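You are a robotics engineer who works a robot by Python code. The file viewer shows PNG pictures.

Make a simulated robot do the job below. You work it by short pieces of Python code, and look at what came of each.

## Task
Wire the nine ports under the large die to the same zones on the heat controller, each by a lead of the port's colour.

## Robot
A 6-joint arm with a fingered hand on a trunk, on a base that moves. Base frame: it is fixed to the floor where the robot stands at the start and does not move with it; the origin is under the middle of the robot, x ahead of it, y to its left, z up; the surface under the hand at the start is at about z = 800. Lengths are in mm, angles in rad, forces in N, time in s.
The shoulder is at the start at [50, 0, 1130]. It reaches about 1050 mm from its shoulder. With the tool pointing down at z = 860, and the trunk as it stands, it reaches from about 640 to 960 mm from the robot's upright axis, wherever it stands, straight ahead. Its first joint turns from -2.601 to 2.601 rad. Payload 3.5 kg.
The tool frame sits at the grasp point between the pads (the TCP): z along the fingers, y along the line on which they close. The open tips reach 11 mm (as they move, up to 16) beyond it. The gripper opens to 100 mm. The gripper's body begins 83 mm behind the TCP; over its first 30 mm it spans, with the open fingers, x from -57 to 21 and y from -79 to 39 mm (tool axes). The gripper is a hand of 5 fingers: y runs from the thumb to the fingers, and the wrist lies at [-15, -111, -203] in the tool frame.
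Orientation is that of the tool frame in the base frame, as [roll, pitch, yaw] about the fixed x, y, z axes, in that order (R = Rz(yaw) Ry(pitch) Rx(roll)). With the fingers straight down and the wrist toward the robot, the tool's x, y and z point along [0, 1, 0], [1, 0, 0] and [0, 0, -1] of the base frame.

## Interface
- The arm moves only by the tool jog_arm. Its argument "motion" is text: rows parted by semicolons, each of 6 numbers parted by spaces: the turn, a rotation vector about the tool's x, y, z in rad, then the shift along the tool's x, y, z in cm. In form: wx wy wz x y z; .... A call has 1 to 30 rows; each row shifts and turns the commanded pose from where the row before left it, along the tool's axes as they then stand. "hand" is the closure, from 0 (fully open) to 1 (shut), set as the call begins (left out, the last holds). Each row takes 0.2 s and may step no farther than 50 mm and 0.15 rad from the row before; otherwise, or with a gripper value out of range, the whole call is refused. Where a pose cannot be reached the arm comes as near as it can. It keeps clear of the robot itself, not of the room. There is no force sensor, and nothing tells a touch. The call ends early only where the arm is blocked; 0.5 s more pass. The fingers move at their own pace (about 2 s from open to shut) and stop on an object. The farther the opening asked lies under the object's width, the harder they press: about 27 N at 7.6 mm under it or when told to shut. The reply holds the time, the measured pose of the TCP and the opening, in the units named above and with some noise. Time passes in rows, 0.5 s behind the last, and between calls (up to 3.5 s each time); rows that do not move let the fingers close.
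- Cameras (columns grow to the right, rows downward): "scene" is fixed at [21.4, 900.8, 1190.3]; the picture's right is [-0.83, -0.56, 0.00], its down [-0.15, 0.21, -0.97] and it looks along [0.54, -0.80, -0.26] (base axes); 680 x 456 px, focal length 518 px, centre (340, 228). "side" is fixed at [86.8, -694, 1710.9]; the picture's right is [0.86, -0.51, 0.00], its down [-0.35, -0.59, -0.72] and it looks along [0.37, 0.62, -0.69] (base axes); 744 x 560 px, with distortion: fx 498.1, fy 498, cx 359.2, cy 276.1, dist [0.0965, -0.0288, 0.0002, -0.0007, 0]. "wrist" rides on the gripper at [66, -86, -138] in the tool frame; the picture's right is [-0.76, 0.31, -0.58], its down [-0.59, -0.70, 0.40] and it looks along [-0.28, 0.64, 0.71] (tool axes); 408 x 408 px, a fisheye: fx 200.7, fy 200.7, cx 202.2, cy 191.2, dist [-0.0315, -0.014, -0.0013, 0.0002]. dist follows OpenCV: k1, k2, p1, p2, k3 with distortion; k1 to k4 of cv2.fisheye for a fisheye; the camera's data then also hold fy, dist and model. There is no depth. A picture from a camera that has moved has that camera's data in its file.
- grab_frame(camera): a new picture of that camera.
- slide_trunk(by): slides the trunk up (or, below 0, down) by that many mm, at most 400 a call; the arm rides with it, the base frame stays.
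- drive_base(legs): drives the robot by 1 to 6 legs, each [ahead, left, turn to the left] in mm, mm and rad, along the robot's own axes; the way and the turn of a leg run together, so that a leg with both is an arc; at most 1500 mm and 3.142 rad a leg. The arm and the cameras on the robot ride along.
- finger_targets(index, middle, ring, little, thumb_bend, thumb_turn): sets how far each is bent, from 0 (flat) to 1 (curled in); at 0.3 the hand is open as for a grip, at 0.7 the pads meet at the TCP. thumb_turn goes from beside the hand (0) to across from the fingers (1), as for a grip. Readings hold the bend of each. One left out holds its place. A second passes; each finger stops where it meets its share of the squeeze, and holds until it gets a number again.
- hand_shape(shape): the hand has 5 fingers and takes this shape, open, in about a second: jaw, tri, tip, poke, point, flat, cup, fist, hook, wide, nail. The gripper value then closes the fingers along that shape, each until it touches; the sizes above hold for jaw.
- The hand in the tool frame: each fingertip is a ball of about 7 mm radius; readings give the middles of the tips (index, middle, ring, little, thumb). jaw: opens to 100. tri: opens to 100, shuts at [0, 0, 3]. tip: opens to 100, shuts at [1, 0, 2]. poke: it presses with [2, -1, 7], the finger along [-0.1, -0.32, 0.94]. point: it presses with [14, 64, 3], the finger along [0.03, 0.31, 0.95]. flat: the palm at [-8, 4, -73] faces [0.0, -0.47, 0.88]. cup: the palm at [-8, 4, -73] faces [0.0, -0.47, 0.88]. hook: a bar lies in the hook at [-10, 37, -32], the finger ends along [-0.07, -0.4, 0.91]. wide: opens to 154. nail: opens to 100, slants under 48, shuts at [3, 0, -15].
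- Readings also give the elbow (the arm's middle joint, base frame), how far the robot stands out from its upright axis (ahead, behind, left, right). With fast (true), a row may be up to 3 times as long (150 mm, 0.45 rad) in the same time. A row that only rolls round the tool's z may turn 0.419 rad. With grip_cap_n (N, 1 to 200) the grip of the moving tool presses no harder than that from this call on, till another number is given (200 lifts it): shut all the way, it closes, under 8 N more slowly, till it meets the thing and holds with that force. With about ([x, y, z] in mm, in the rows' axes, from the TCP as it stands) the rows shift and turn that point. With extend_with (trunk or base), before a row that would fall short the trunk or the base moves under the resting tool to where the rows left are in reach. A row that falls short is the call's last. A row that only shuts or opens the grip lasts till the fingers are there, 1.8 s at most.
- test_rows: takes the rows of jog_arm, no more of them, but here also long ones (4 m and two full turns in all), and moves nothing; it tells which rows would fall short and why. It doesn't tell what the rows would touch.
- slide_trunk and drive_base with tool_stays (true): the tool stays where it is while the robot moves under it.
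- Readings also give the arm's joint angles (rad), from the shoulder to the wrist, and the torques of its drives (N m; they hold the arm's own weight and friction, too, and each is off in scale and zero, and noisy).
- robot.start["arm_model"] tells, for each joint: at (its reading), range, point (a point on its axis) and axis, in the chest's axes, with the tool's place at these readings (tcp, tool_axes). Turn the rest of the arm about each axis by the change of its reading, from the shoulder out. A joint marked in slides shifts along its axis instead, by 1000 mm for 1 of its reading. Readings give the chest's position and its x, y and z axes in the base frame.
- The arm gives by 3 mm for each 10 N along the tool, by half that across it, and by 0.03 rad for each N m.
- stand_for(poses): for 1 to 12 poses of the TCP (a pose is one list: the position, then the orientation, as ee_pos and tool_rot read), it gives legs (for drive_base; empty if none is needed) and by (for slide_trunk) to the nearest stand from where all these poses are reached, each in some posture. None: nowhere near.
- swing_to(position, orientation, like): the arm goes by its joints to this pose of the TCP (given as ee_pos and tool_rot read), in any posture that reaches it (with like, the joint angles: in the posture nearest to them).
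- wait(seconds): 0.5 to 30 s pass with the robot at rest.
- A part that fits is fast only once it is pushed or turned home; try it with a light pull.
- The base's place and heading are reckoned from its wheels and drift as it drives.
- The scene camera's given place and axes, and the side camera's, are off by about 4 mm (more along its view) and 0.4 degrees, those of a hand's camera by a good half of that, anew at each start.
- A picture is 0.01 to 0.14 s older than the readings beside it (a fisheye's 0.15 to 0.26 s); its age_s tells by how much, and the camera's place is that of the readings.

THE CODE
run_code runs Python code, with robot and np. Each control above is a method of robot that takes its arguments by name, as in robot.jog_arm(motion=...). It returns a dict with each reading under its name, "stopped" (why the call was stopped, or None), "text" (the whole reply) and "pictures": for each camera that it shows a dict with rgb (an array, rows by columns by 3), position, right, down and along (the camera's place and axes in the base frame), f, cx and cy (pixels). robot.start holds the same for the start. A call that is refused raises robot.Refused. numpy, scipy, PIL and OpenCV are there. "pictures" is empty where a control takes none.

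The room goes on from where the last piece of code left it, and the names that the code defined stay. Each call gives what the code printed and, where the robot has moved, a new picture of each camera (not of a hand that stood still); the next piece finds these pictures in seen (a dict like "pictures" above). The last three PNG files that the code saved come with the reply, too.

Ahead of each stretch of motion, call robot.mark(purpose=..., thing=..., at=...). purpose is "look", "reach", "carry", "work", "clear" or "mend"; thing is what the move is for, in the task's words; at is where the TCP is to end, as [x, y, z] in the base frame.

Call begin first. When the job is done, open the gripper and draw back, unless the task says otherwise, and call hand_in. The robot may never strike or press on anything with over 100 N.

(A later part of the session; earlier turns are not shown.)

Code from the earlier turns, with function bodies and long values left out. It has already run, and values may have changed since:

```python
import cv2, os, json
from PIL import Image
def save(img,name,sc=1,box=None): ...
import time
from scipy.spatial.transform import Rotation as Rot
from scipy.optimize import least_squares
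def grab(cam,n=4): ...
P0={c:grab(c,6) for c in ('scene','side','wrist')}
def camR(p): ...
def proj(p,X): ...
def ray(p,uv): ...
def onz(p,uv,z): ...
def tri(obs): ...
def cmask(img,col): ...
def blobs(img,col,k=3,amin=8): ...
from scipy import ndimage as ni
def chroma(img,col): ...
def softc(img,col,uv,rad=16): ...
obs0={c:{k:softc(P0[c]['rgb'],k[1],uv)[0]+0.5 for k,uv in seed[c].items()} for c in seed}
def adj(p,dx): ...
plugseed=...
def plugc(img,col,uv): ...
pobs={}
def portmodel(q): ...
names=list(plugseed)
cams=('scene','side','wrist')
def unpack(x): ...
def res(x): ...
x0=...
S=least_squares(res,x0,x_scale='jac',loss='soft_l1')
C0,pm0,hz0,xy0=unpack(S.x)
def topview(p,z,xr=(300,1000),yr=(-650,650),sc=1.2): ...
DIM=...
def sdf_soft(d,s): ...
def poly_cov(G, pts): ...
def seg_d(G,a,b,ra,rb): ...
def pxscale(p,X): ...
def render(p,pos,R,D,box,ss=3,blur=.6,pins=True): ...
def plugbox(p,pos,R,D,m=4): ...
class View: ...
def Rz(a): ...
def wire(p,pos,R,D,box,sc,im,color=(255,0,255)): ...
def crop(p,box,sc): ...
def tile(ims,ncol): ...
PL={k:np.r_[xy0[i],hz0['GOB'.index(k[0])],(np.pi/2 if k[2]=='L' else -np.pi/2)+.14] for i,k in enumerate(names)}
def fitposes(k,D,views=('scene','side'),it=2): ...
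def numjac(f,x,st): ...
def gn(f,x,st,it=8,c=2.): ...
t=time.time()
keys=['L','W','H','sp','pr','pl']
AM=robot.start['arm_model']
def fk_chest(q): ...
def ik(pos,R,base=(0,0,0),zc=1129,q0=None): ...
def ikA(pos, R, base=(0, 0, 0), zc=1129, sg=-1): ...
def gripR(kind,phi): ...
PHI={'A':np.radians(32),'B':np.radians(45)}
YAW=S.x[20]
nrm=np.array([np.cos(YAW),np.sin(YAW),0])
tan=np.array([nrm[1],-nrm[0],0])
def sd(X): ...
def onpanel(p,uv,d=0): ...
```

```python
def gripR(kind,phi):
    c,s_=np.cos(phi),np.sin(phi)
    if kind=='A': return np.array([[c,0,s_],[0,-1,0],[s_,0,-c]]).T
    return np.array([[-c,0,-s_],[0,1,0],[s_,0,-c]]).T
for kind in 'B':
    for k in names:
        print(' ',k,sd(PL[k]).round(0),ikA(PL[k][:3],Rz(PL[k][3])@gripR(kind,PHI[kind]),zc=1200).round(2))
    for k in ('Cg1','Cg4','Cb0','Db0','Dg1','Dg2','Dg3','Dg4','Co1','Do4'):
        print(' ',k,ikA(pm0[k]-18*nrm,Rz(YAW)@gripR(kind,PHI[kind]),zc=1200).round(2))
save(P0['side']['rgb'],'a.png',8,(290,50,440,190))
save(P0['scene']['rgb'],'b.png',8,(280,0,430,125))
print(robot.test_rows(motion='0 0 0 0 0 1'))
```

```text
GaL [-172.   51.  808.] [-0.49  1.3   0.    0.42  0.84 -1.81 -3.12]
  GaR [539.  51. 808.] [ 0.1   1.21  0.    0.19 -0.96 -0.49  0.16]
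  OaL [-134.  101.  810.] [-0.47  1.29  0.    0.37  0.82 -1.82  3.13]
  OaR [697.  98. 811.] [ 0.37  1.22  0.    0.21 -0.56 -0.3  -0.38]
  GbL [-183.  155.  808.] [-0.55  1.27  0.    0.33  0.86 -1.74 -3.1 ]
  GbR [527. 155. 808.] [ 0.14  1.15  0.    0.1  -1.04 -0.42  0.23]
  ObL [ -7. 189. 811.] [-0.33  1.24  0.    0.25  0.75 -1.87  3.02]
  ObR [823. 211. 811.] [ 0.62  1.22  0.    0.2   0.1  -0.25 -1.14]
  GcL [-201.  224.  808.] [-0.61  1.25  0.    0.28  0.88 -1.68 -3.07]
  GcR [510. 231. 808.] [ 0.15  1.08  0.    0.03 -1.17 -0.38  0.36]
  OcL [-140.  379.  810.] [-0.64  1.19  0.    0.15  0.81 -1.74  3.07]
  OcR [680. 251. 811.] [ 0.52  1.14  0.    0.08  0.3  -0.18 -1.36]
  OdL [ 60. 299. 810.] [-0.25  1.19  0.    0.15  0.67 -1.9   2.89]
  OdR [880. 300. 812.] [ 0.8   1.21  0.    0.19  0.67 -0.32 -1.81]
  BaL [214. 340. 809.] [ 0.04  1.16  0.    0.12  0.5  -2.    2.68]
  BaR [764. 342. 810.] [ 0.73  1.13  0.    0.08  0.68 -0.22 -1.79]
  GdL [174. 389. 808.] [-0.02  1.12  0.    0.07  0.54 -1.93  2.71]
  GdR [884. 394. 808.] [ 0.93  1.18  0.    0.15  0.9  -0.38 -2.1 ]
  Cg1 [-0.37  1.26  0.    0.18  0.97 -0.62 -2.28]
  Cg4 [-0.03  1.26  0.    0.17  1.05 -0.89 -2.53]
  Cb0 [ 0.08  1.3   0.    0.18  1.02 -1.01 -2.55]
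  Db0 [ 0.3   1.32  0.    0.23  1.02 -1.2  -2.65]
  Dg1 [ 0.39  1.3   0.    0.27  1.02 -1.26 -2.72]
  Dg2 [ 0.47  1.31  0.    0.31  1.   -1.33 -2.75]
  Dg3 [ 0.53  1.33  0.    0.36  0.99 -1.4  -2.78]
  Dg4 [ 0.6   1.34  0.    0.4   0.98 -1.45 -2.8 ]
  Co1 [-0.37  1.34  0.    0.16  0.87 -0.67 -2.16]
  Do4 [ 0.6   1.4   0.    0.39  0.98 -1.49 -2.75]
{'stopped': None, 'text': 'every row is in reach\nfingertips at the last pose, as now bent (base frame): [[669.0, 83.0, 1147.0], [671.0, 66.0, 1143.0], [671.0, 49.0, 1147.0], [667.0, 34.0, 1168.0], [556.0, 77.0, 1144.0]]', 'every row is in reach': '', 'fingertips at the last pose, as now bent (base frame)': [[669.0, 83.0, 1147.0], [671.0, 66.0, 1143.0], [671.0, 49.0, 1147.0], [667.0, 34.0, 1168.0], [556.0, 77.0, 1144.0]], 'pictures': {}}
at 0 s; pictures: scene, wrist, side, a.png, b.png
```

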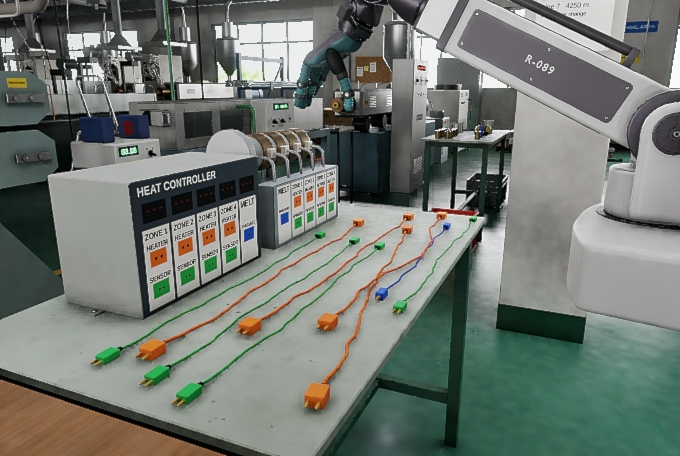

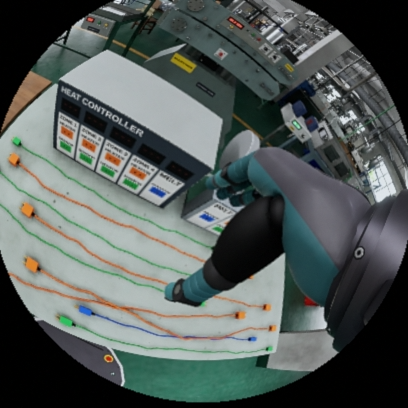

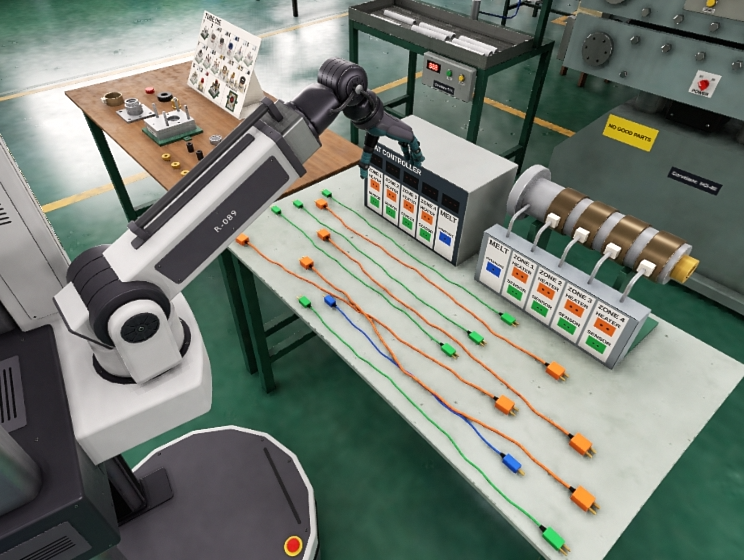

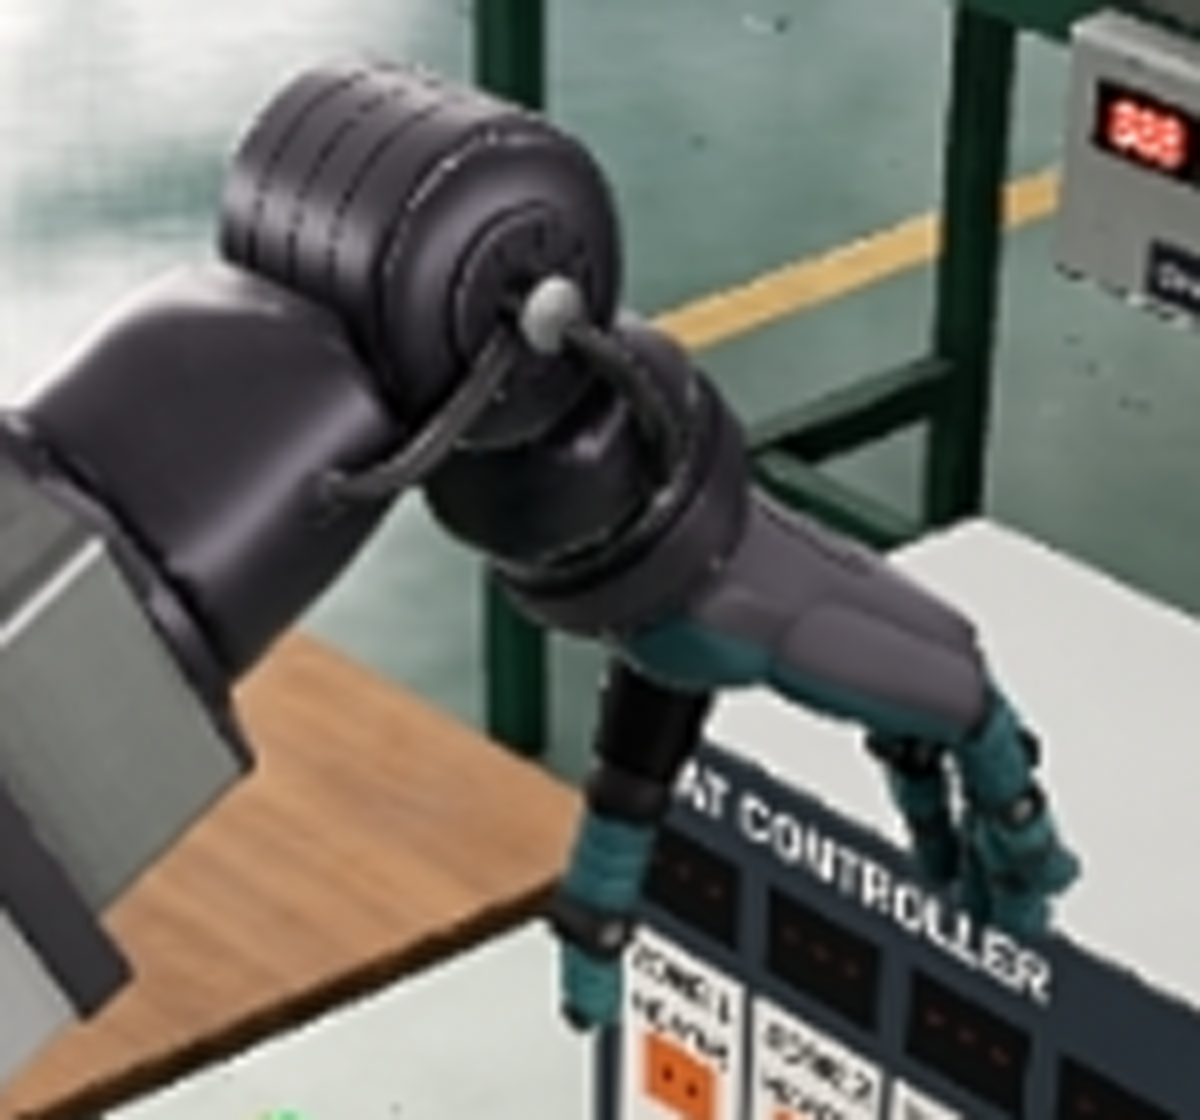

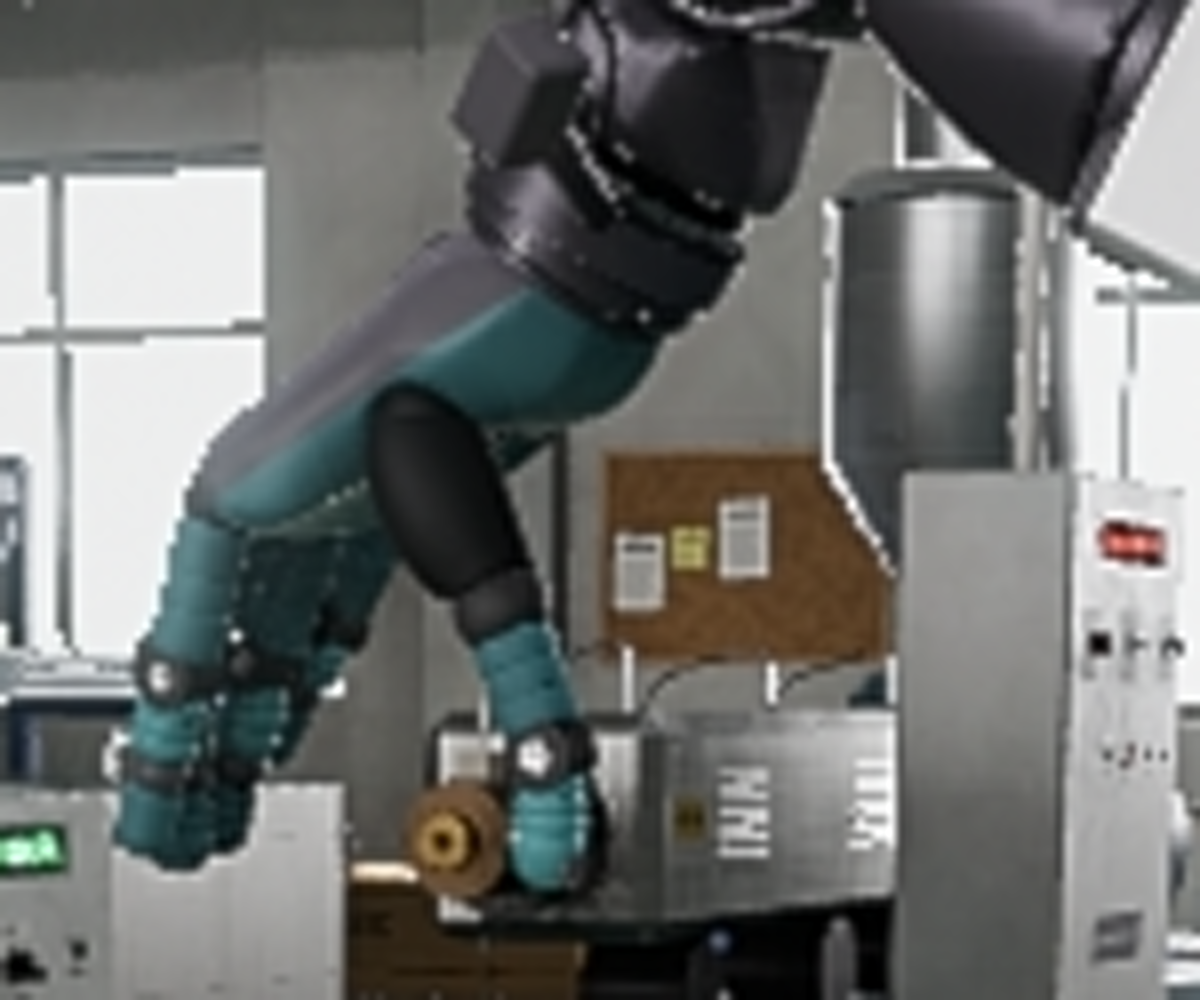

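```python
def Rof(r): return Rot.from_euler('xyz',r['tool_rot']).as_matrix()
ST={'p':np.array(robot.start['ee_pos'],float),'R':Rof(robot.start),'r':robot.start}
LOG=[]
def brief(r):
    print('t',r.get('time_s'),'stopped',r['stopped'],'ee',r['ee_pos'],'w',r['width'],'q',r['joint angles'],'chest',r['chest position'])
    print('  tips',r['fingertips'],'bend',r['bend'],'tau',r['joint torques'])
    print('  meas-cmd',(np.array(r['ee_pos'])-ST['p']).round(1),'rot deg',np.degrees(Rot.from_matrix(Rof(r)@ST['R'].T).as_rotvec()).round(2))
g=PL['GaL']
robot.mark(purpose='reach',thing='left plug of the first green lead',at=[float(v) for v in g[:3].round(0)])
r=robot.hand_shape(shape='tip'); ST['r']=r; brief(r); print(r['text'])
p=grab('scene',2); save(p['rgb'],'a.png',8,(280,0,430,125))
p=grab('side',2); save(p['rgb'],'b.png',8,(310,70,440,190))
```

```text
t 0.9 stopped None ee [612.1, 79.1, 1156.3] w 99.9 q [-0.136, 2.037, 0.0, 0.031, -0.084, -1.395, 0.124] chest [0.1, 1.6, 1129.0]
  tips [[1.8, 54.8, -0.5], [-8.8, -10.6, -29.8], [-24.3, -15.4, -34.6], [-35.0, -14.7, -43.1], [0.4, -57.7, 3.0]] bend [0.3, 0.9, 0.91, 0.92, 0.29, 0.98] tau [-0.4, 12.55, 1.07, 12.47, 0.06, 0.55, 0.25]
  meas-cmd [-0.5  0.1  0.1] rot deg [-0.11 -0.11  0.  ]
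time_s: 0.9
ee_pos: [612.1, 79.1, 1156.3]
tool_rot: [3.139, 0.002, 1.571]
width: 99.9
shape: tip
bend: [0.3, 0.9, 0.91, 0.92, 0.29, 0.98]
fingertips: [[1.8, 54.8, -0.5], [-8.8, -10.6, -29.8], [-24.3, -15.4, -34.6], [-35.0, -14.7, -43.1], [0.4, -57.7, 3.0]]
joint angles: [-0.136, 2.037, 0.0, 0.031, -0.084, -1.395, 0.124]
joint torques: [-0.4, 12.55, 1.07, 12.47, 0.06, 0.55, 0.25]
elbow: [411.6, 49.2, 1316.9]
trunk travel left (down, up): [-625.0, 85.0]
robot x, y, heading: [0.6, 1.7, -0.001]
stands out: [677.0, 310.0, 310.0, 310.0]
chest position: [0.1, 1.6, 1129.0]
chest axes: [[1.0, 0.0, 0.0008], [0.0, 1.0, -0.0008], [-0.0008, 0.0008, 1.0]]
at 1 s; pictures: scene, wrist, side, a.png, b.png
```

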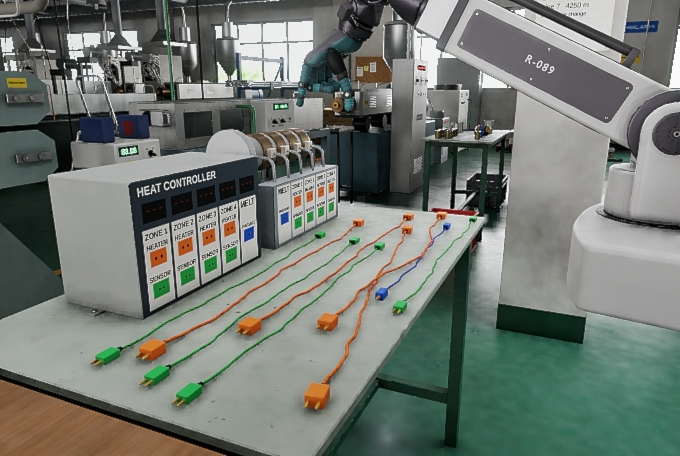

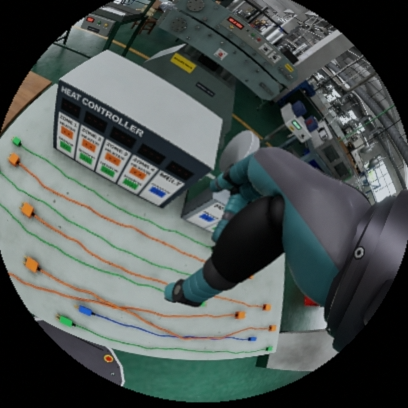

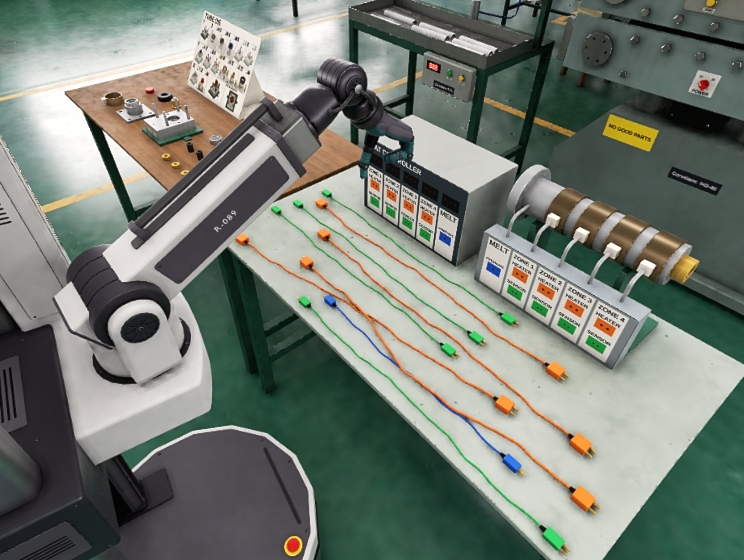

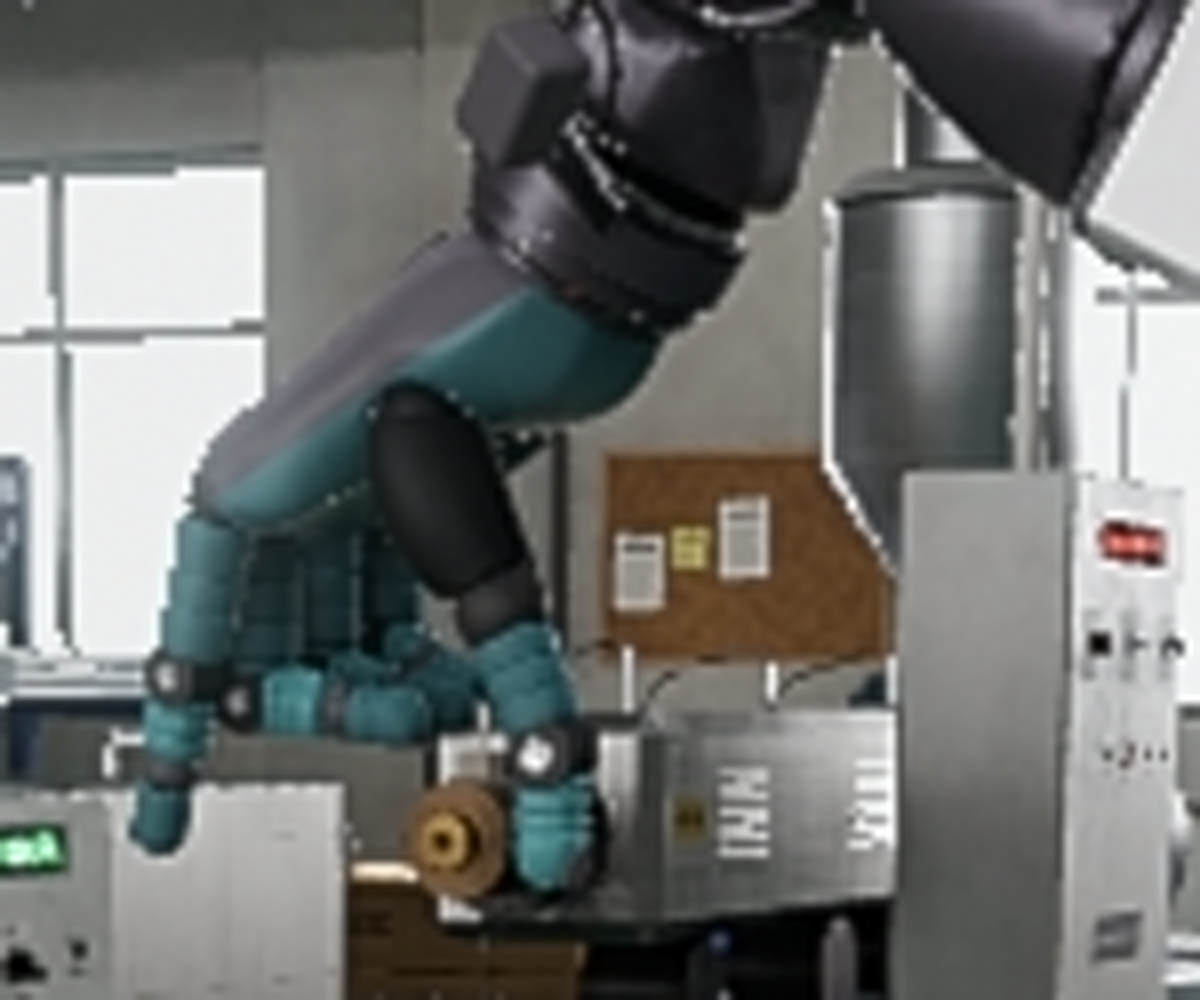

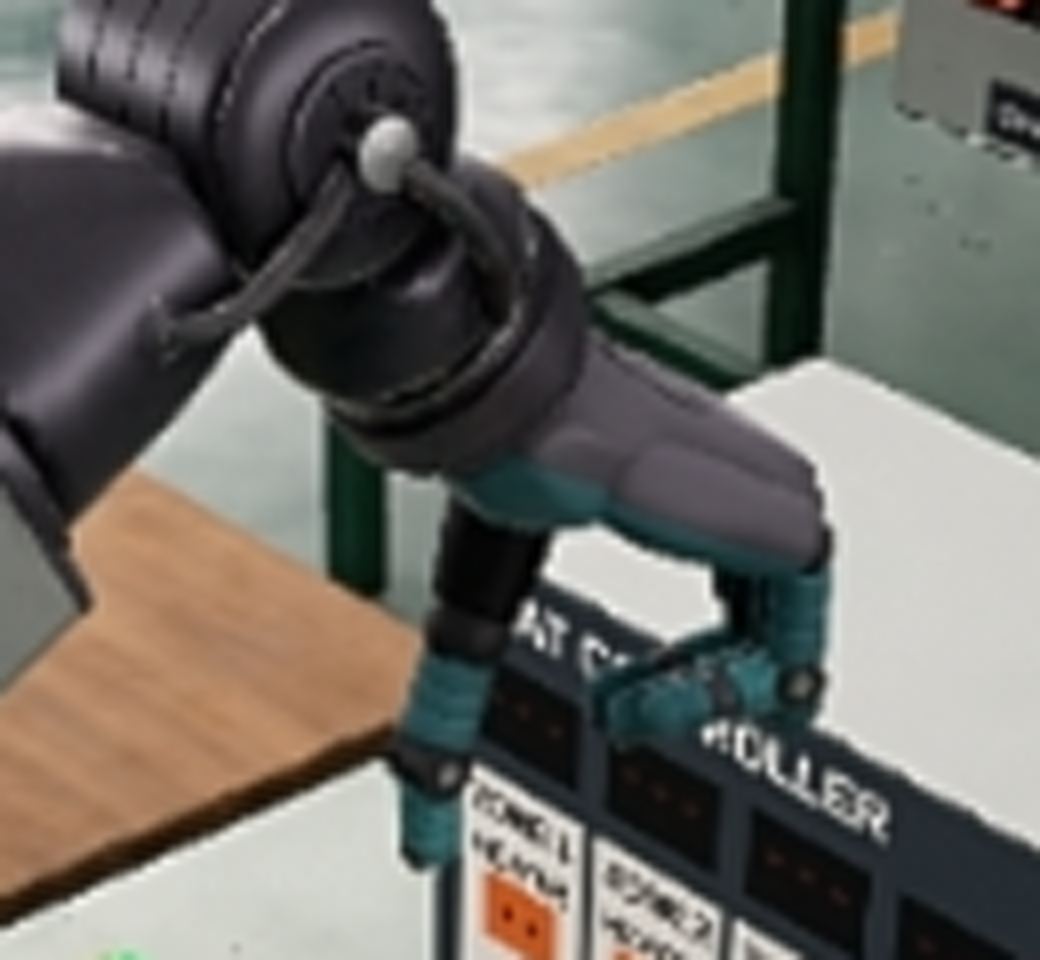

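```python
from scipy.interpolate import CubicSpline, PchipInterpolator
def spheres(w=40):
    return np.array([[0,-w/2-7,2,7],[0,-w/2-10,-22,9],[5,-38,-50,11],[10,-35,-75,14],[1,w/2+7,2,7],[2,w/2+12,-15,8],[4,max(32,w/2+12),-32,9],[6,28,-72,12],
      [-10,31,-30,9],[-27,29,-32,9],[-43,25,-44,9],[-9,-11,-30,7],[-24,-15,-35,7],[-35,-15,-43,7],[-10,10,-27,8],[-26,8,-30,8],[-40,5,-42,8],[-45,20,-75,13],
      [-17,-10,-95,35],[-17,-45,-115,38],[-15,-68,-146,46],[-15,-111,-203,62],[69,-94,-146,19]],float)
ZT=803.
BOX={'ctl':([-47,-200,790],[331,0,1041]),'diebox':([392,-42,790],[770,0,962]),'die':([380,-190,790],[830,-55,1090]),'cond':([430,-60,960],[730,-15,1030]),'table':([-250,-220,700],[952,422,ZT])}
def clear(p,R,w=40,skip=()):
    Sx=spheres(w); c=sd(p+Sx[:,:3]@R.T); out={}
    for k,(a,b) in BOX.items():
        if k in skip: continue
        d=np.linalg.norm(np.maximum(np.maximum(np.array(a)-c,c-np.array(b)),0),axis=1)-Sx[:,3]; out[k]=(round(float(d.min()),1),int(d.argmin()))
    return out
def plan(vias,v=40.,wv=.13,start=None,nmin=2,ease=True):
    """smooth path through (pos,R) vias -> list of poses"""
    P=[start or (ST['p'],ST['R'])]+list(vias); R0=P[0][1]
    seg=[max(np.linalg.norm(b[0]-a[0])/v,Rot.from_matrix(b[1]@a[1].T).magnitude()/wv,1e-3) for a,b in zip(P,P[1:])]
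    u=np.r_[0,np.cumsum(seg)]; Rm=P[len(P)//2][1]
    Y=np.array([np.r_[sd(a[0]),Rot.from_matrix(a[1]@Rm.T).as_rotvec()] for a in P])
    f=PchipInterpolator(u,Y); uu=np.linspace(0,u[-1],400); Z=f(uu)
    ds=np.maximum(np.linalg.norm(np.diff(Z[:,:3],axis=0),axis=1)/v,np.linalg.norm(np.diff(Z[:,3:],axis=0),axis=1)/wv); a=np.r_[0,np.cumsum(ds+1e-9)]
    n=max(int(np.ceil(a[-1]+(1.6 if ease else 0))),nmin)
    wts=np.ones(n)
    if ease and n>=4: wts[0]=.5; wts[-1]=.3; wts[-2]=.7
    elif ease and n>=2: wts[-1]=.6
    tt=np.cumsum(wts)/wts.sum()*a[-1]; Z=f(np.interp(tt,a,uu))
    return [(unsd(z[:3]),Rot.from_rotvec(z[3:]).as_matrix()@Rm) for z in Z]
def unsd(c): c=np.asarray(c,float); o=pm0['Cg1']; X=o+c[0]*tan-c[1]*nrm; X[2]=c[2]; return X
def rows(path,start=None):
    p,R=start or (ST['p'],ST['R']); out=[]
    for q,Q in path:
        w=Rot.from_matrix(R.T@Q).as_rotvec(); t=R.T@(q-p)/10; out.append(' '.join('%.5f'%x for x in np.r_[w,t])); p,R=q,Q
    return '; '.join(out)
def check(path,w=40):
    m={}
    for i,(p,R) in enumerate(path):
        for k,v in clear(p,R,w).items():
            if k not in m or v[0]<m[k][0]: m[k]=v+(i,)
    t=robot.test_rows(motion=rows(path[:30]))['text'].split('\nfingertips')[0]
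    print(len(path),'rows; clearance',{k:v for k,v in m.items() if v[0]<60},t); return t.startswith('every row')
def go(path,quiet=False,**kw):
    assert len(path)<=30
    r=robot.jog_arm(motion=rows(path),**kw); ST['p'],ST['R']=path[-1]; ST['r']=r; LOG.append((ST['p'],ST['R'],r))
    if not quiet: brief(r)
    if r['stopped'] or 'short' in r['text']: print('!!',r['text'])
    return r
def mark(purpose,thing,p): robot.mark(purpose=purpose,thing=thing,at=[float(v) for v in np.round(p,0)])
PHI['B']=np.radians(42)
g=PL['GaL']; Rg=Rz(g[3])@gripR('A',PHI['A'])
Rmid=Rot.from_rotvec(Rot.from_matrix(Rg@ST['R'].T).as_rotvec()*.75).as_matrix()@ST['R']
path=plan([(unsd([-70,120,975]),Rmid),(g[:3]+[0,0,50],Rg)])
if check(path,100):
    r=go(path,hand=.64)
    W1=grab('wrist',4); save(W1['rgb'],'a.png',3)
```

```text
16 rows; clearance {'ctl': (42.2, 17, 14), 'table': (46.0, 0, 15)} every row is in reach
t 5.2 stopped None ee [685.3, 522.3, 856.7] w 29.0 q [-0.609, 1.41, 0.0, 0.197, 0.239, -0.609, 0.482] chest [-0.3, 1.6, 1130.0]
  tips [[0.1, 24.9, 4.1], [-8.5, -11.2, -31.7], [-23.5, -17.0, -40.8], [-33.1, -16.8, -48.7], [0.1, -26.2, 3.0]] bend [0.53, 0.91, 0.94, 0.96, 0.57, 1.0] tau [-0.06, 18.72, 0.67, -3.33, 0.36, 0.62, 0.17]
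  meas-cmd [ 0.1 -0.8 -1. ] rot deg [-0.23  0.14  0.06]
at 9 s; pictures: scene, wrist, side, a.png
```

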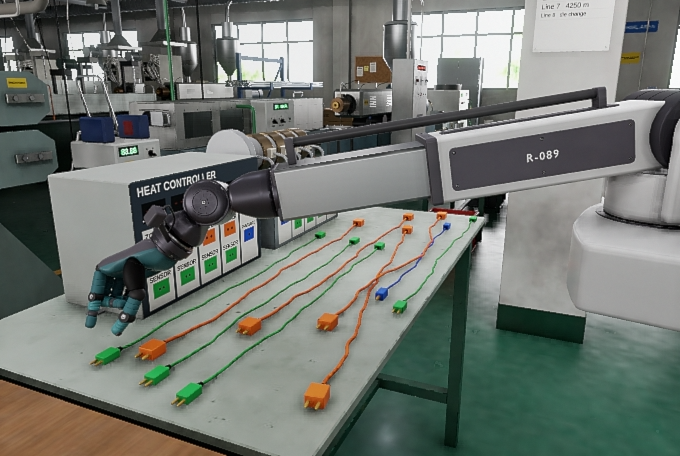

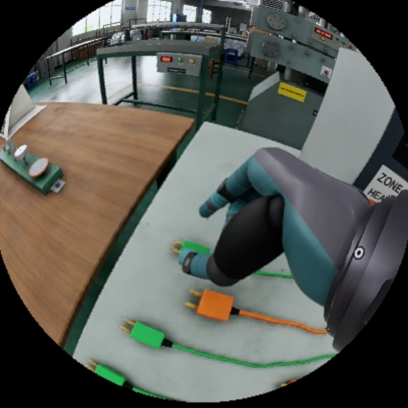

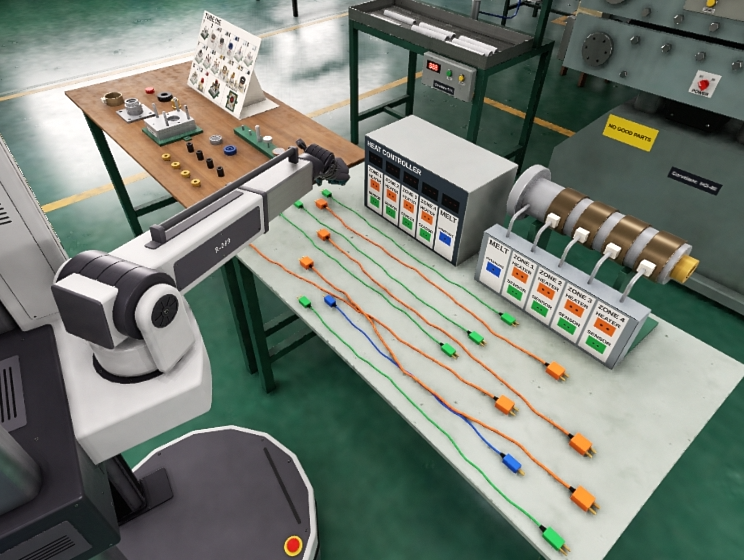

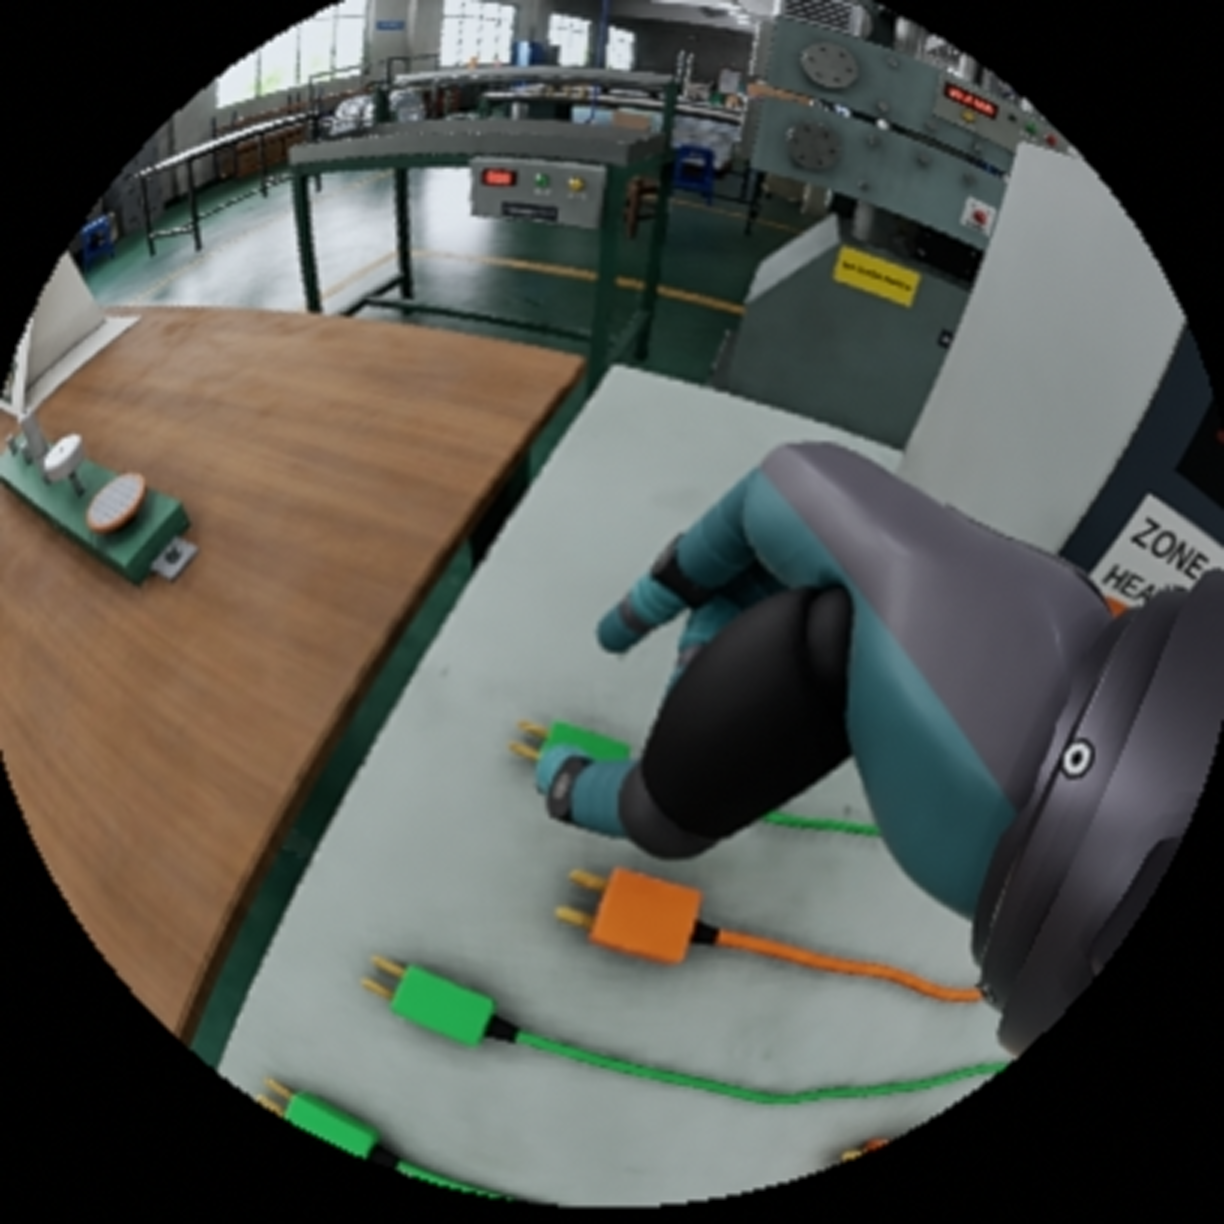

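```python
Sc1=grab('scene',4)
def withpose(p,c): q=dict(p); 
def fixed(p,c):
    q=dict(p)
    for k in ('position','right','down','along'): q[k]=C0[c][k]
    return q
def tipsW(r,pose=None):
    p,R=pose or (np.array(r['ee_pos']),Rof(r)); return p+np.array(r['fingertips'])@R.T
def drawball(p,X,rad,box,sc,im,color=(255,255,0)):
    d=X-p['position']; u=np.cross(d,[.3,.2,1.]); u/=np.linalg.norm(u); v=np.cross(d,u); v/=np.linalg.norm(v); a=np.linspace(0,2*np.pi,40)[:,None]
    q=(proj(p,X+rad*(np.cos(a)*u+np.sin(a)*v))-box[:2])*sc-.5
    cv2.polylines(im,[np.round(q*16).astype(np.int32)],True,color,1,cv2.LINE_AA,4); return im
p=fixed(Sc1,'scene'); b=np.array([70,270,170,375]); im=crop(p,b,10)
for X in tipsW(r): drawball(p,X,7,b,10,im)
Image.fromarray(im).save('a.png')
b=np.array([70,190,260,400]); im=crop(W1,b,6)
for X in tipsW(r)[[0,4]]: drawball(W1,X,7,b,6,im)
for k in ('GaL','OaL','GbL','GcL'): wire(W1,PL[k][:3],Rz(PL[k][3]),DIM[k[0]],b,6,im)
Image.fromarray(im).save('b.png')
for p,rr in ((P0['wrist'],robot.start),(W1,r)):
    R=Rof(rr); print(R.T@(p['position']-rr['ee_pos']),(camR(p)@R).round(4).tolist())
```

```text
[  65.518  -87.204 -139.352] [[-0.7578, 0.3069, -0.5758], [-0.5884, -0.7029, 0.3997], [-0.2821, 0.6417, 0.7132]]
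[  66.156  -88.678 -138.333] [[-0.7555, 0.3099, -0.5771], [-0.5914, -0.7016, 0.3975], [-0.2817, 0.6417, 0.7134]]
at 13 s; pictures: a.png, b.png
```

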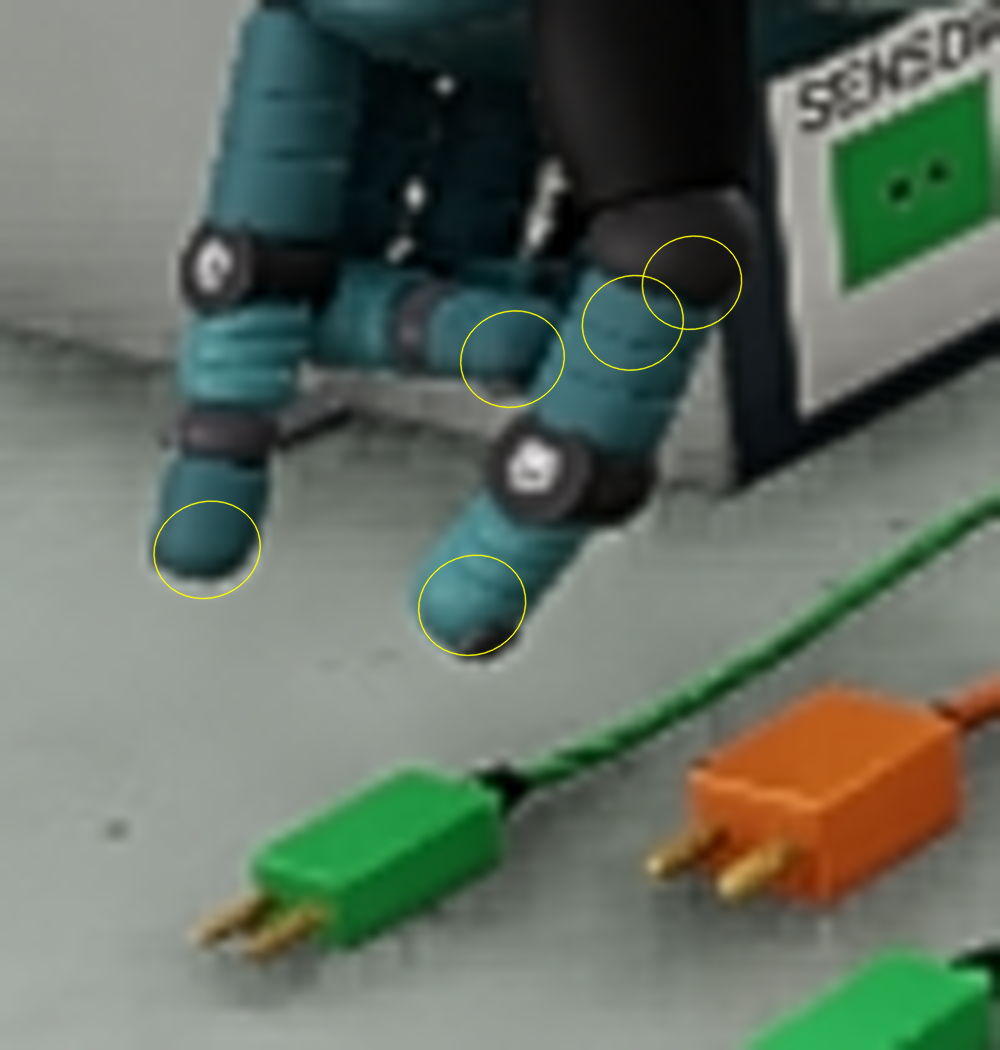

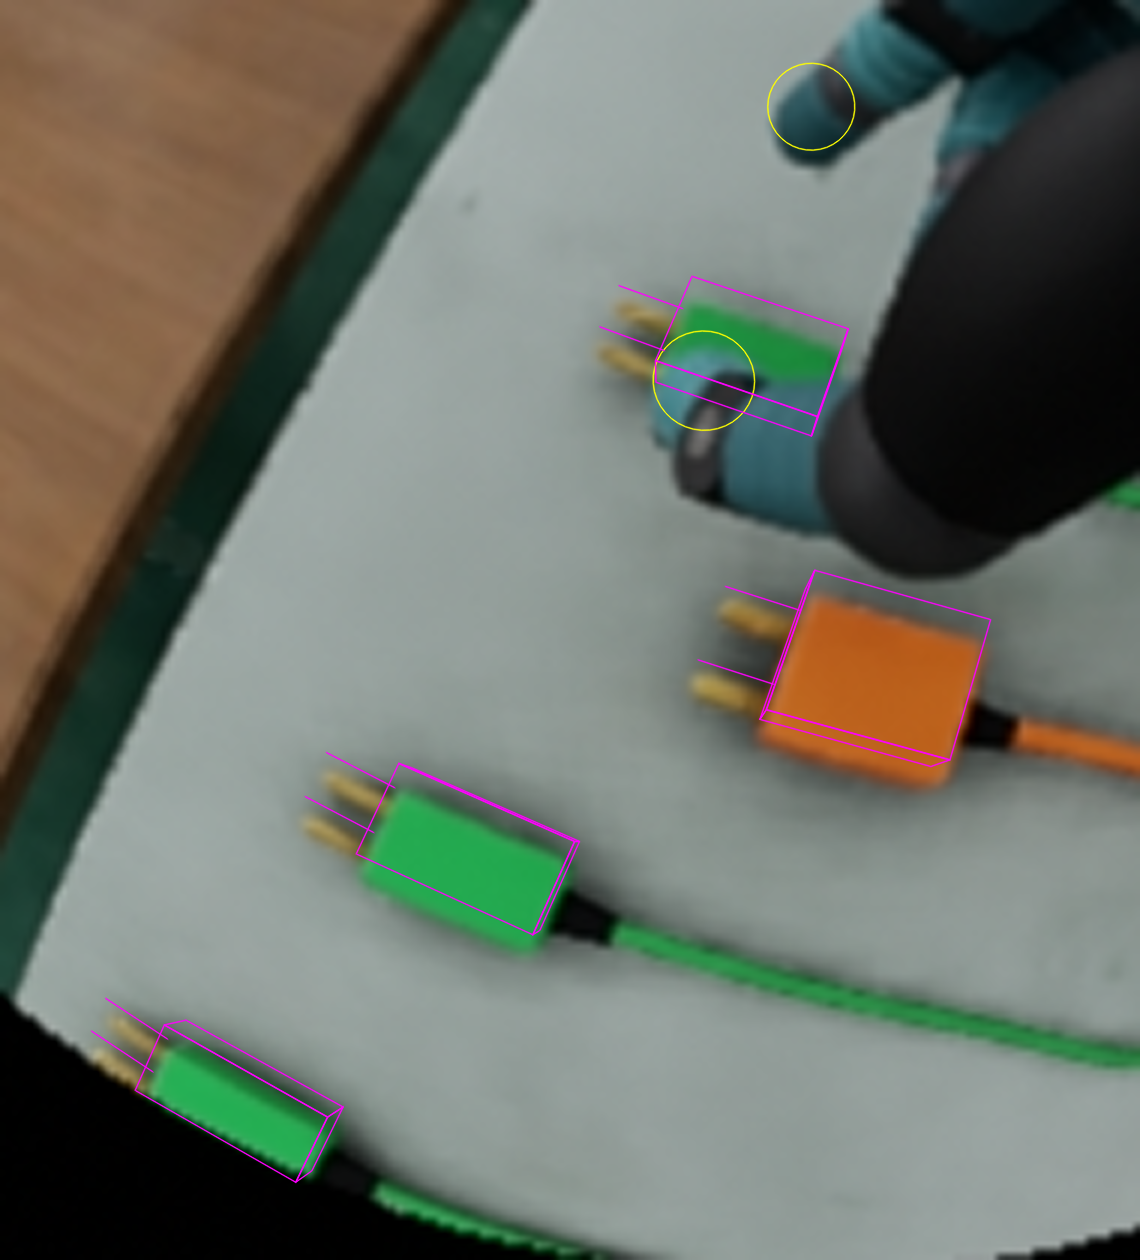

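```python
print(r['pictures'].keys())
for p in [r['pictures'].get('wrist'),seen['wrist']]+W1['all']:
    if p: print(p['position'],p['right'],p['along'],p['age_s'])
print(r['ee_pos'],r['tool_rot'],ST['p'],Rot.from_matrix(ST['R']).as_euler('xyz'))
for rr in (robot.start,r):
    p,R,_=fk_chest(rr['joint angles']); Rc=np.array(rr['chest axes']).T
    print(Rc@p+rr['chest position']-np.array(rr['ee_pos']),Rot.from_matrix(Rc@R@Rof(rr).T).as_rotvec())
R=ST['R']; p=W1; print(R.T@(p['position']-ST['p']),(camR(p)@R).round(4).tolist())
```

```text
dict_keys([])
[ 601.5  490.1 1009.4] [ 0.475 -0.875  0.091] [ 0.605  0.249 -0.757] 0.182
[ 601.5  490.1 1009.4] [ 0.475 -0.875  0.091] [ 0.605  0.249 -0.757] 0.173
[ 601.5  490.1 1009.4] [ 0.475 -0.875  0.091] [ 0.605  0.249 -0.757] 0.19
[ 601.5  490.1 1009.4] [ 0.475 -0.875  0.091] [ 0.605  0.249 -0.757] 0.18
[ 601.5  490.1 1009.4] [ 0.475 -0.875  0.091] [ 0.605  0.249 -0.757] 0.189
[685.3, 522.3, 856.7] [-3.138, -0.555, 1.749] [685.215 523.109 857.707] [-3.142 -0.559  1.75 ]
[ 1.991 -1.209 -0.009] [ 0.    -0.001  0.001]
[ 0.484 -1.553  0.029] [0.002 0.001 0.   ]
[  65.49   -88.257 -137.951] [[-0.7538, 0.3111, -0.5788], [-0.5923, -0.7033, 0.3932], [-0.2847, 0.6392, 0.7144]]
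at 13 s; pictures: none, as the robot has not moved
```

```python
def handmask(p,r=None):
    # True where usable: not teal/black/grey hand (colour + geometry)
    H,W=p['rgb'].shape[:2]; yy,xx=np.mgrid[:H,:W]
    m=np.hypot(xx+.5-p['cx'],yy+.5-p['cy'])<207 if p.get('model')=='fisheye' else np.ones((H,W),bool)
    h=cv2.cvtColor(p['rgb'],cv2.COLOR_RGB2HSV).astype(int)
    teal=(h[...,0]>=84)&(h[...,0]<=101)&(h[...,1]>70)
    teal=ni.binary_opening(teal,np.ones((2,2)))
    dark=ni.binary_opening((h[...,2]<75)&(h[...,1]<110),np.ones((4,4)))
    return m&~ni.binary_dilation(teal|dark,iterations=2)
def plug2d(p,pos,R,D,mask=None,pre=None):
    d=pos-p['position']; u=np.cross(d,[0,0,1.]); u/=np.linalg.norm(u); v=np.cross(d,u); v/=np.linalg.norm(v); k=1/pxscale(p,pos)
    x=np.zeros(2) if pre is None else np.array([(pre@u),(pre@v)])
    for i in range(2):
        V=View(p,pos+u*x[0]+v*x[1],R,D,mask)
        x,rr,cov=gn(lambda x:V.res(pos+u*x[0]+v*x[1],R,D),x,[.15*k,.15*k],6)
    return proj(p,pos+u*x[0]+v*x[1])
OB=[] # (view, kind, name, uv, sigma)
for c in ('scene','side'):
    for k,uv in obs0[c].items(): OB.append((c,'port',k,uv,.15))
    for k in names: OB.append((c,'plug',k,plug2d(C0[c],PL[k][:3],Rz(PL[k][3]),DIM[k[0]]),.15))
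for k,uv in obs0['wrist'].items(): OB.append((0,'port',k,uv,.15))
mk=handmask(C0['wrist'])
for k in ('GaL','OaL','ObL','OdL','BaL','GdL','OcR','ObR','OdR','BaR'):
    OB.append((0,'plug',k,plug2d(C0['wrist'],PL[k][:3],Rz(PL[k][3]),DIM[k[0]],mk),.2))
mk=handmask(W1)
for k in ('GaL','OaL','GbL','GcL'):
    OB.append((1,'plug',k,plug2d(W1,PL[k][:3],Rz(PL[k][3]),DIM[k[0]],mk,pre=np.array([-4,-1,0.])),.2 if k in('OaL','GbL') else .4))
MP=np.array([65.8,-87.9,-138.7]); MR=camR(P0['wrist'])@Rof(robot.start)*.5+camR(W1)@Rof(r)*.5; u_,_,vt=np.linalg.svd(MR); MR=u_@vt
def toolest(pic,r):
    R1=camR(pic).T@MR; p1=pic['position']-R1@MP; R2=Rof(r); p2=np.array(r['ee_pos'])
    return (p1+p2)/2, Rot.from_matrix([R1,R2]).mean().as_matrix()
TV=[toolest(P0['wrist'],robot.start),toolest(W1,r)]
TIP=[(1,'w',np.array(r['fingertips'][0]),np.array([70+812/6,190+122/6]),.8),(1,'w',np.array(r['fingertips'][4]),np.array([70+700/6,190+402/6]),.8),
     (1,'scene',np.array(r['fingertips'][0]),np.array([70+20.8,270+53.0]),1.),(1,'scene',np.array(r['fingertips'][4]),np.array([70+46.8,270+60.6]),.8)]
WK={k:P0['wrist'][k] for k in ('f','fy','cx','cy','dist','model')}
def wcam(p,R,he,rgb=None):
    M=(MR@Rot.from_rotvec(he[3:6]).as_matrix().T)@R.T
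    q=dict(WK); q.update(position=p+R@(MP+he[:3]),right=M[0],down=M[1],along=M[2],rgb=rgb); return q
def pm_of(q): return portmodel([q[0],q[1],q[2],q[3],q[3]+q[4],q[3]+q[5],70,q[6],q[7],0])
def unp(x):
    C={c:adj(P0[c],x[6*i:6*i+6]) for i,c in enumerate(('scene','side'))}; he=x[12:18]; pm=pm_of(x[18:26]); zt=x[26]; xy=x[27:63].reshape(-1,2); T=[]
    for i,(p,R) in enumerate(TV):
        d=x[63+6*i:69+6*i]; T.append((p+d[:3],Rot.from_rotvec(d[3:]).as_matrix()@R)); C[i]=wcam(*T[i],he)
    return C,he,pm,zt,xy,T
def res2(x):
    C,he,pm,zt,xy,T=unp(x); rr=[]
    for c,kind,k,uv,sg in OB:
        X=pm[k] if kind=='port' else np.r_[xy[names.index(k)],zt+DIM[k[0]]['H']/2]
        rr.append((proj(C[c],X)-uv)/sg)
    for i,c,t,uv,sg in TIP: rr.append((proj(C[i if c=='w' else c],T[i][0]+T[i][1]@t)-uv)/sg)
    rr+=[x[0:3]/4,x[3:6]/.006,x[6:9]/4,x[9:12]/.006,x[12:15]/2.2,x[15:18]/.004]
    for i in range(len(TV)): rr+=[x[63+6*i:66+6*i]/.4,x[66+6*i:69+6*i]/.0015]
    return np.concatenate(rr)
x0=np.r_[S.x[:12],np.zeros(6),S.x[18:22],58,28,440,0,803,np.array([PL[k][:2] for k in names]).ravel(),np.zeros(6*len(TV))]
S2=least_squares(res2,x0,x_scale='jac',loss='soft_l1',f_scale=2)
def report(S2):
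    x=S2.x; cov=np.linalg.inv(S2.jac.T@S2.jac); sg=np.sqrt(np.diag(cov))
    print('cams',x[:12]); print('he',x[12:18],sg[12:18]); print('panel',x[18:26],sg[18:26],'zt',x[26],sg[26]); print('views',x[63:].reshape(-1,6)); print('rms',np.sqrt(np.mean(S2.fun**2)))
    for j,o in enumerate(OB):
        e=S2.fun[2*j:2*j+2]*o[4]
        if np.abs(e).max()>.4 or o[0]==1: print(o[:3],e)
    for j,o in enumerate(TIP): print('tip',S2.fun[2*(j+len(OB)):][:2]*o[4])
report(S2)
```

```text
cams [-4.129  0.014 -3.874  0.002  0.002 -0.001  3.175  3.179 -1.384  0.005 -0.001  0.003]
he [ 0.75   2.289  1.419 -0.002 -0.001 -0.002] [0.673 0.735 0.772 0.002 0.002 0.002]
panel [765.008 363.342   0.177 841.223  57.978  28.038 439.786  -0.171] [0.79  0.652 0.002 0.907 0.152 0.223 0.369 0.382] zt 800.512170828389 0.9011334298985303
views [[-0.146 -0.368 -0.04  -0.001  0.     0.001]
 [ 0.154  0.329  0.089  0.     0.    -0.001]]
rms 0.6701667380978201
('scene', 'plug', 'OdR') [-0.413  0.335]
(0, 'plug', 'GaL') [-0.183 -0.473]
(1, 'plug', 'GaL') [-0.122  0.045]
(1, 'plug', 'OaL') [0.195 0.007]
(1, 'plug', 'GbL') [-0.091 -0.088]
(1, 'plug', 'GcL') [-0.377 -0.15 ]
tip [-0.414  0.135]
tip [0.132 0.043]
tip [-0.4    0.554]
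tip [-0.065 -1.532]
at 13 s; pictures: none, as the robot has not moved
```

```python
def adopt(S2):
    global HE,pm0,ZT,YAW,nrm,tan
    C,HE,pm0,ZT,xy,T=unp(S2.x); YAW=S2.x[20]; nrm=np.array([np.cos(YAW),np.sin(YAW),0]); tan=np.array([nrm[1],-nrm[0],0])
    for c in ('scene','side'): C0[c]=C[c]
    BOX['table'][1][2]=ZT
    return C,xy
C_,xy=adopt(S2)
for i,k in enumerate(names): PL[k][:3]=[*xy[i],ZT+DIM[k[0]]['H']/2]
# refine plug sizes from the close wrist view
Wc=dict(C_[1]); Wc['rgb']=W1['rgb']; mk=handmask(Wc)
for k in ('OaL','GbL'):
    D=DIM[k[0]]; x=PL[k]; Vs=[View(Wc,x[:3],Rz(x[3]),D,mk),View(C0['scene'],x[:3],Rz(x[3]),D)]
    def f(d):
        D2=dict(zip(keys,d[:6])); return np.concatenate([v.res(d[6:9],Rz(d[9]),D2) for v in Vs])
    d,rr,cov=gn(f,[D[a] for a in keys]+list(x),[.2,.2,.2,.2,.1,.2,.2,.2,.2,.01],8); print(k,d,x)
g=PL['GaL']; Rp=Rz(g[3]); Rg=Rp@gripR('A',PHI['A']); tgt=g[:3]-3*Rp[:,0]; tgt[2]=ZT+10.8
print(tgt)
path=plan([(tgt,Rg)],v=22)
if check(path,37):
    r=go(path)
    W2=grab('wrist',3); Sc2=fixed(grab('scene',3),'scene')
    b=np.array([70,310,150,375]); im=crop(Sc2,b,12); im2=im.copy()
    for X in tipsW(r)[[0,4]]: drawball(Sc2,X,7,b,12,im)
    wire(Sc2,g[:3],Rp,DIM['G'],b,12,im); Image.fromarray(tile([im,im2],2)).save('a.png')
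    Wc=wcam(*toolest(W2,r),HE,W2['rgb']); b=np.array([150,185,250,285]); im=crop(Wc,b,9)
    for X in tipsW(r,toolest(W2,r))[[0,4]]: drawball(Wc,X,7,b,9,im)
    wire(Wc,g[:3],Rp,DIM['G'],b,9,im); Image.fromarray(im).save('b.png'); print(toolest(W2,r)[0])
```

```text
OaL [ 29.596  25.082  15.444  14.112   1.927  13.098 641.833 477.348 808.424   1.752] [641.963 477.198 808.037   1.761]
GbL [ 29.423  18.532   9.931   9.502   1.912  13.426 580.496 516.548 805.676   1.742] [580.495 516.346 805.562   1.735]
[685.138 520.505 811.312]
4 rows; clearance {'ctl': (40.6, 17, 3), 'table': (2.1, 0, 3)} every row is in reach
t 16.6 stopped None ee [685.4, 519.4, 813.9] w 28.8 q [-0.604, 1.347, 0.0, 0.204, 0.269, -0.548, 0.443] chest [-0.3, 1.5, 1130.0]
  tips [[0.1, 24.9, 4.1], [-8.5, -11.2, -31.7], [-23.5, -17.0, -40.8], [-33.1, -16.8, -48.7], [0.1, -26.2, 3.0]] bend [0.53, 0.91, 0.94, 0.96, 0.57, 1.0] tau [-0.17, 17.51, 0.83, -5.1, 0.2, 0.62, 0.23]
  meas-cmd [ 0.3 -1.1  2.6] rot deg [-0.12  0.16  0.06]
[685.32  519.036 813.196]
at 17 s; pictures: scene, wrist, side, a.png, b.png
```

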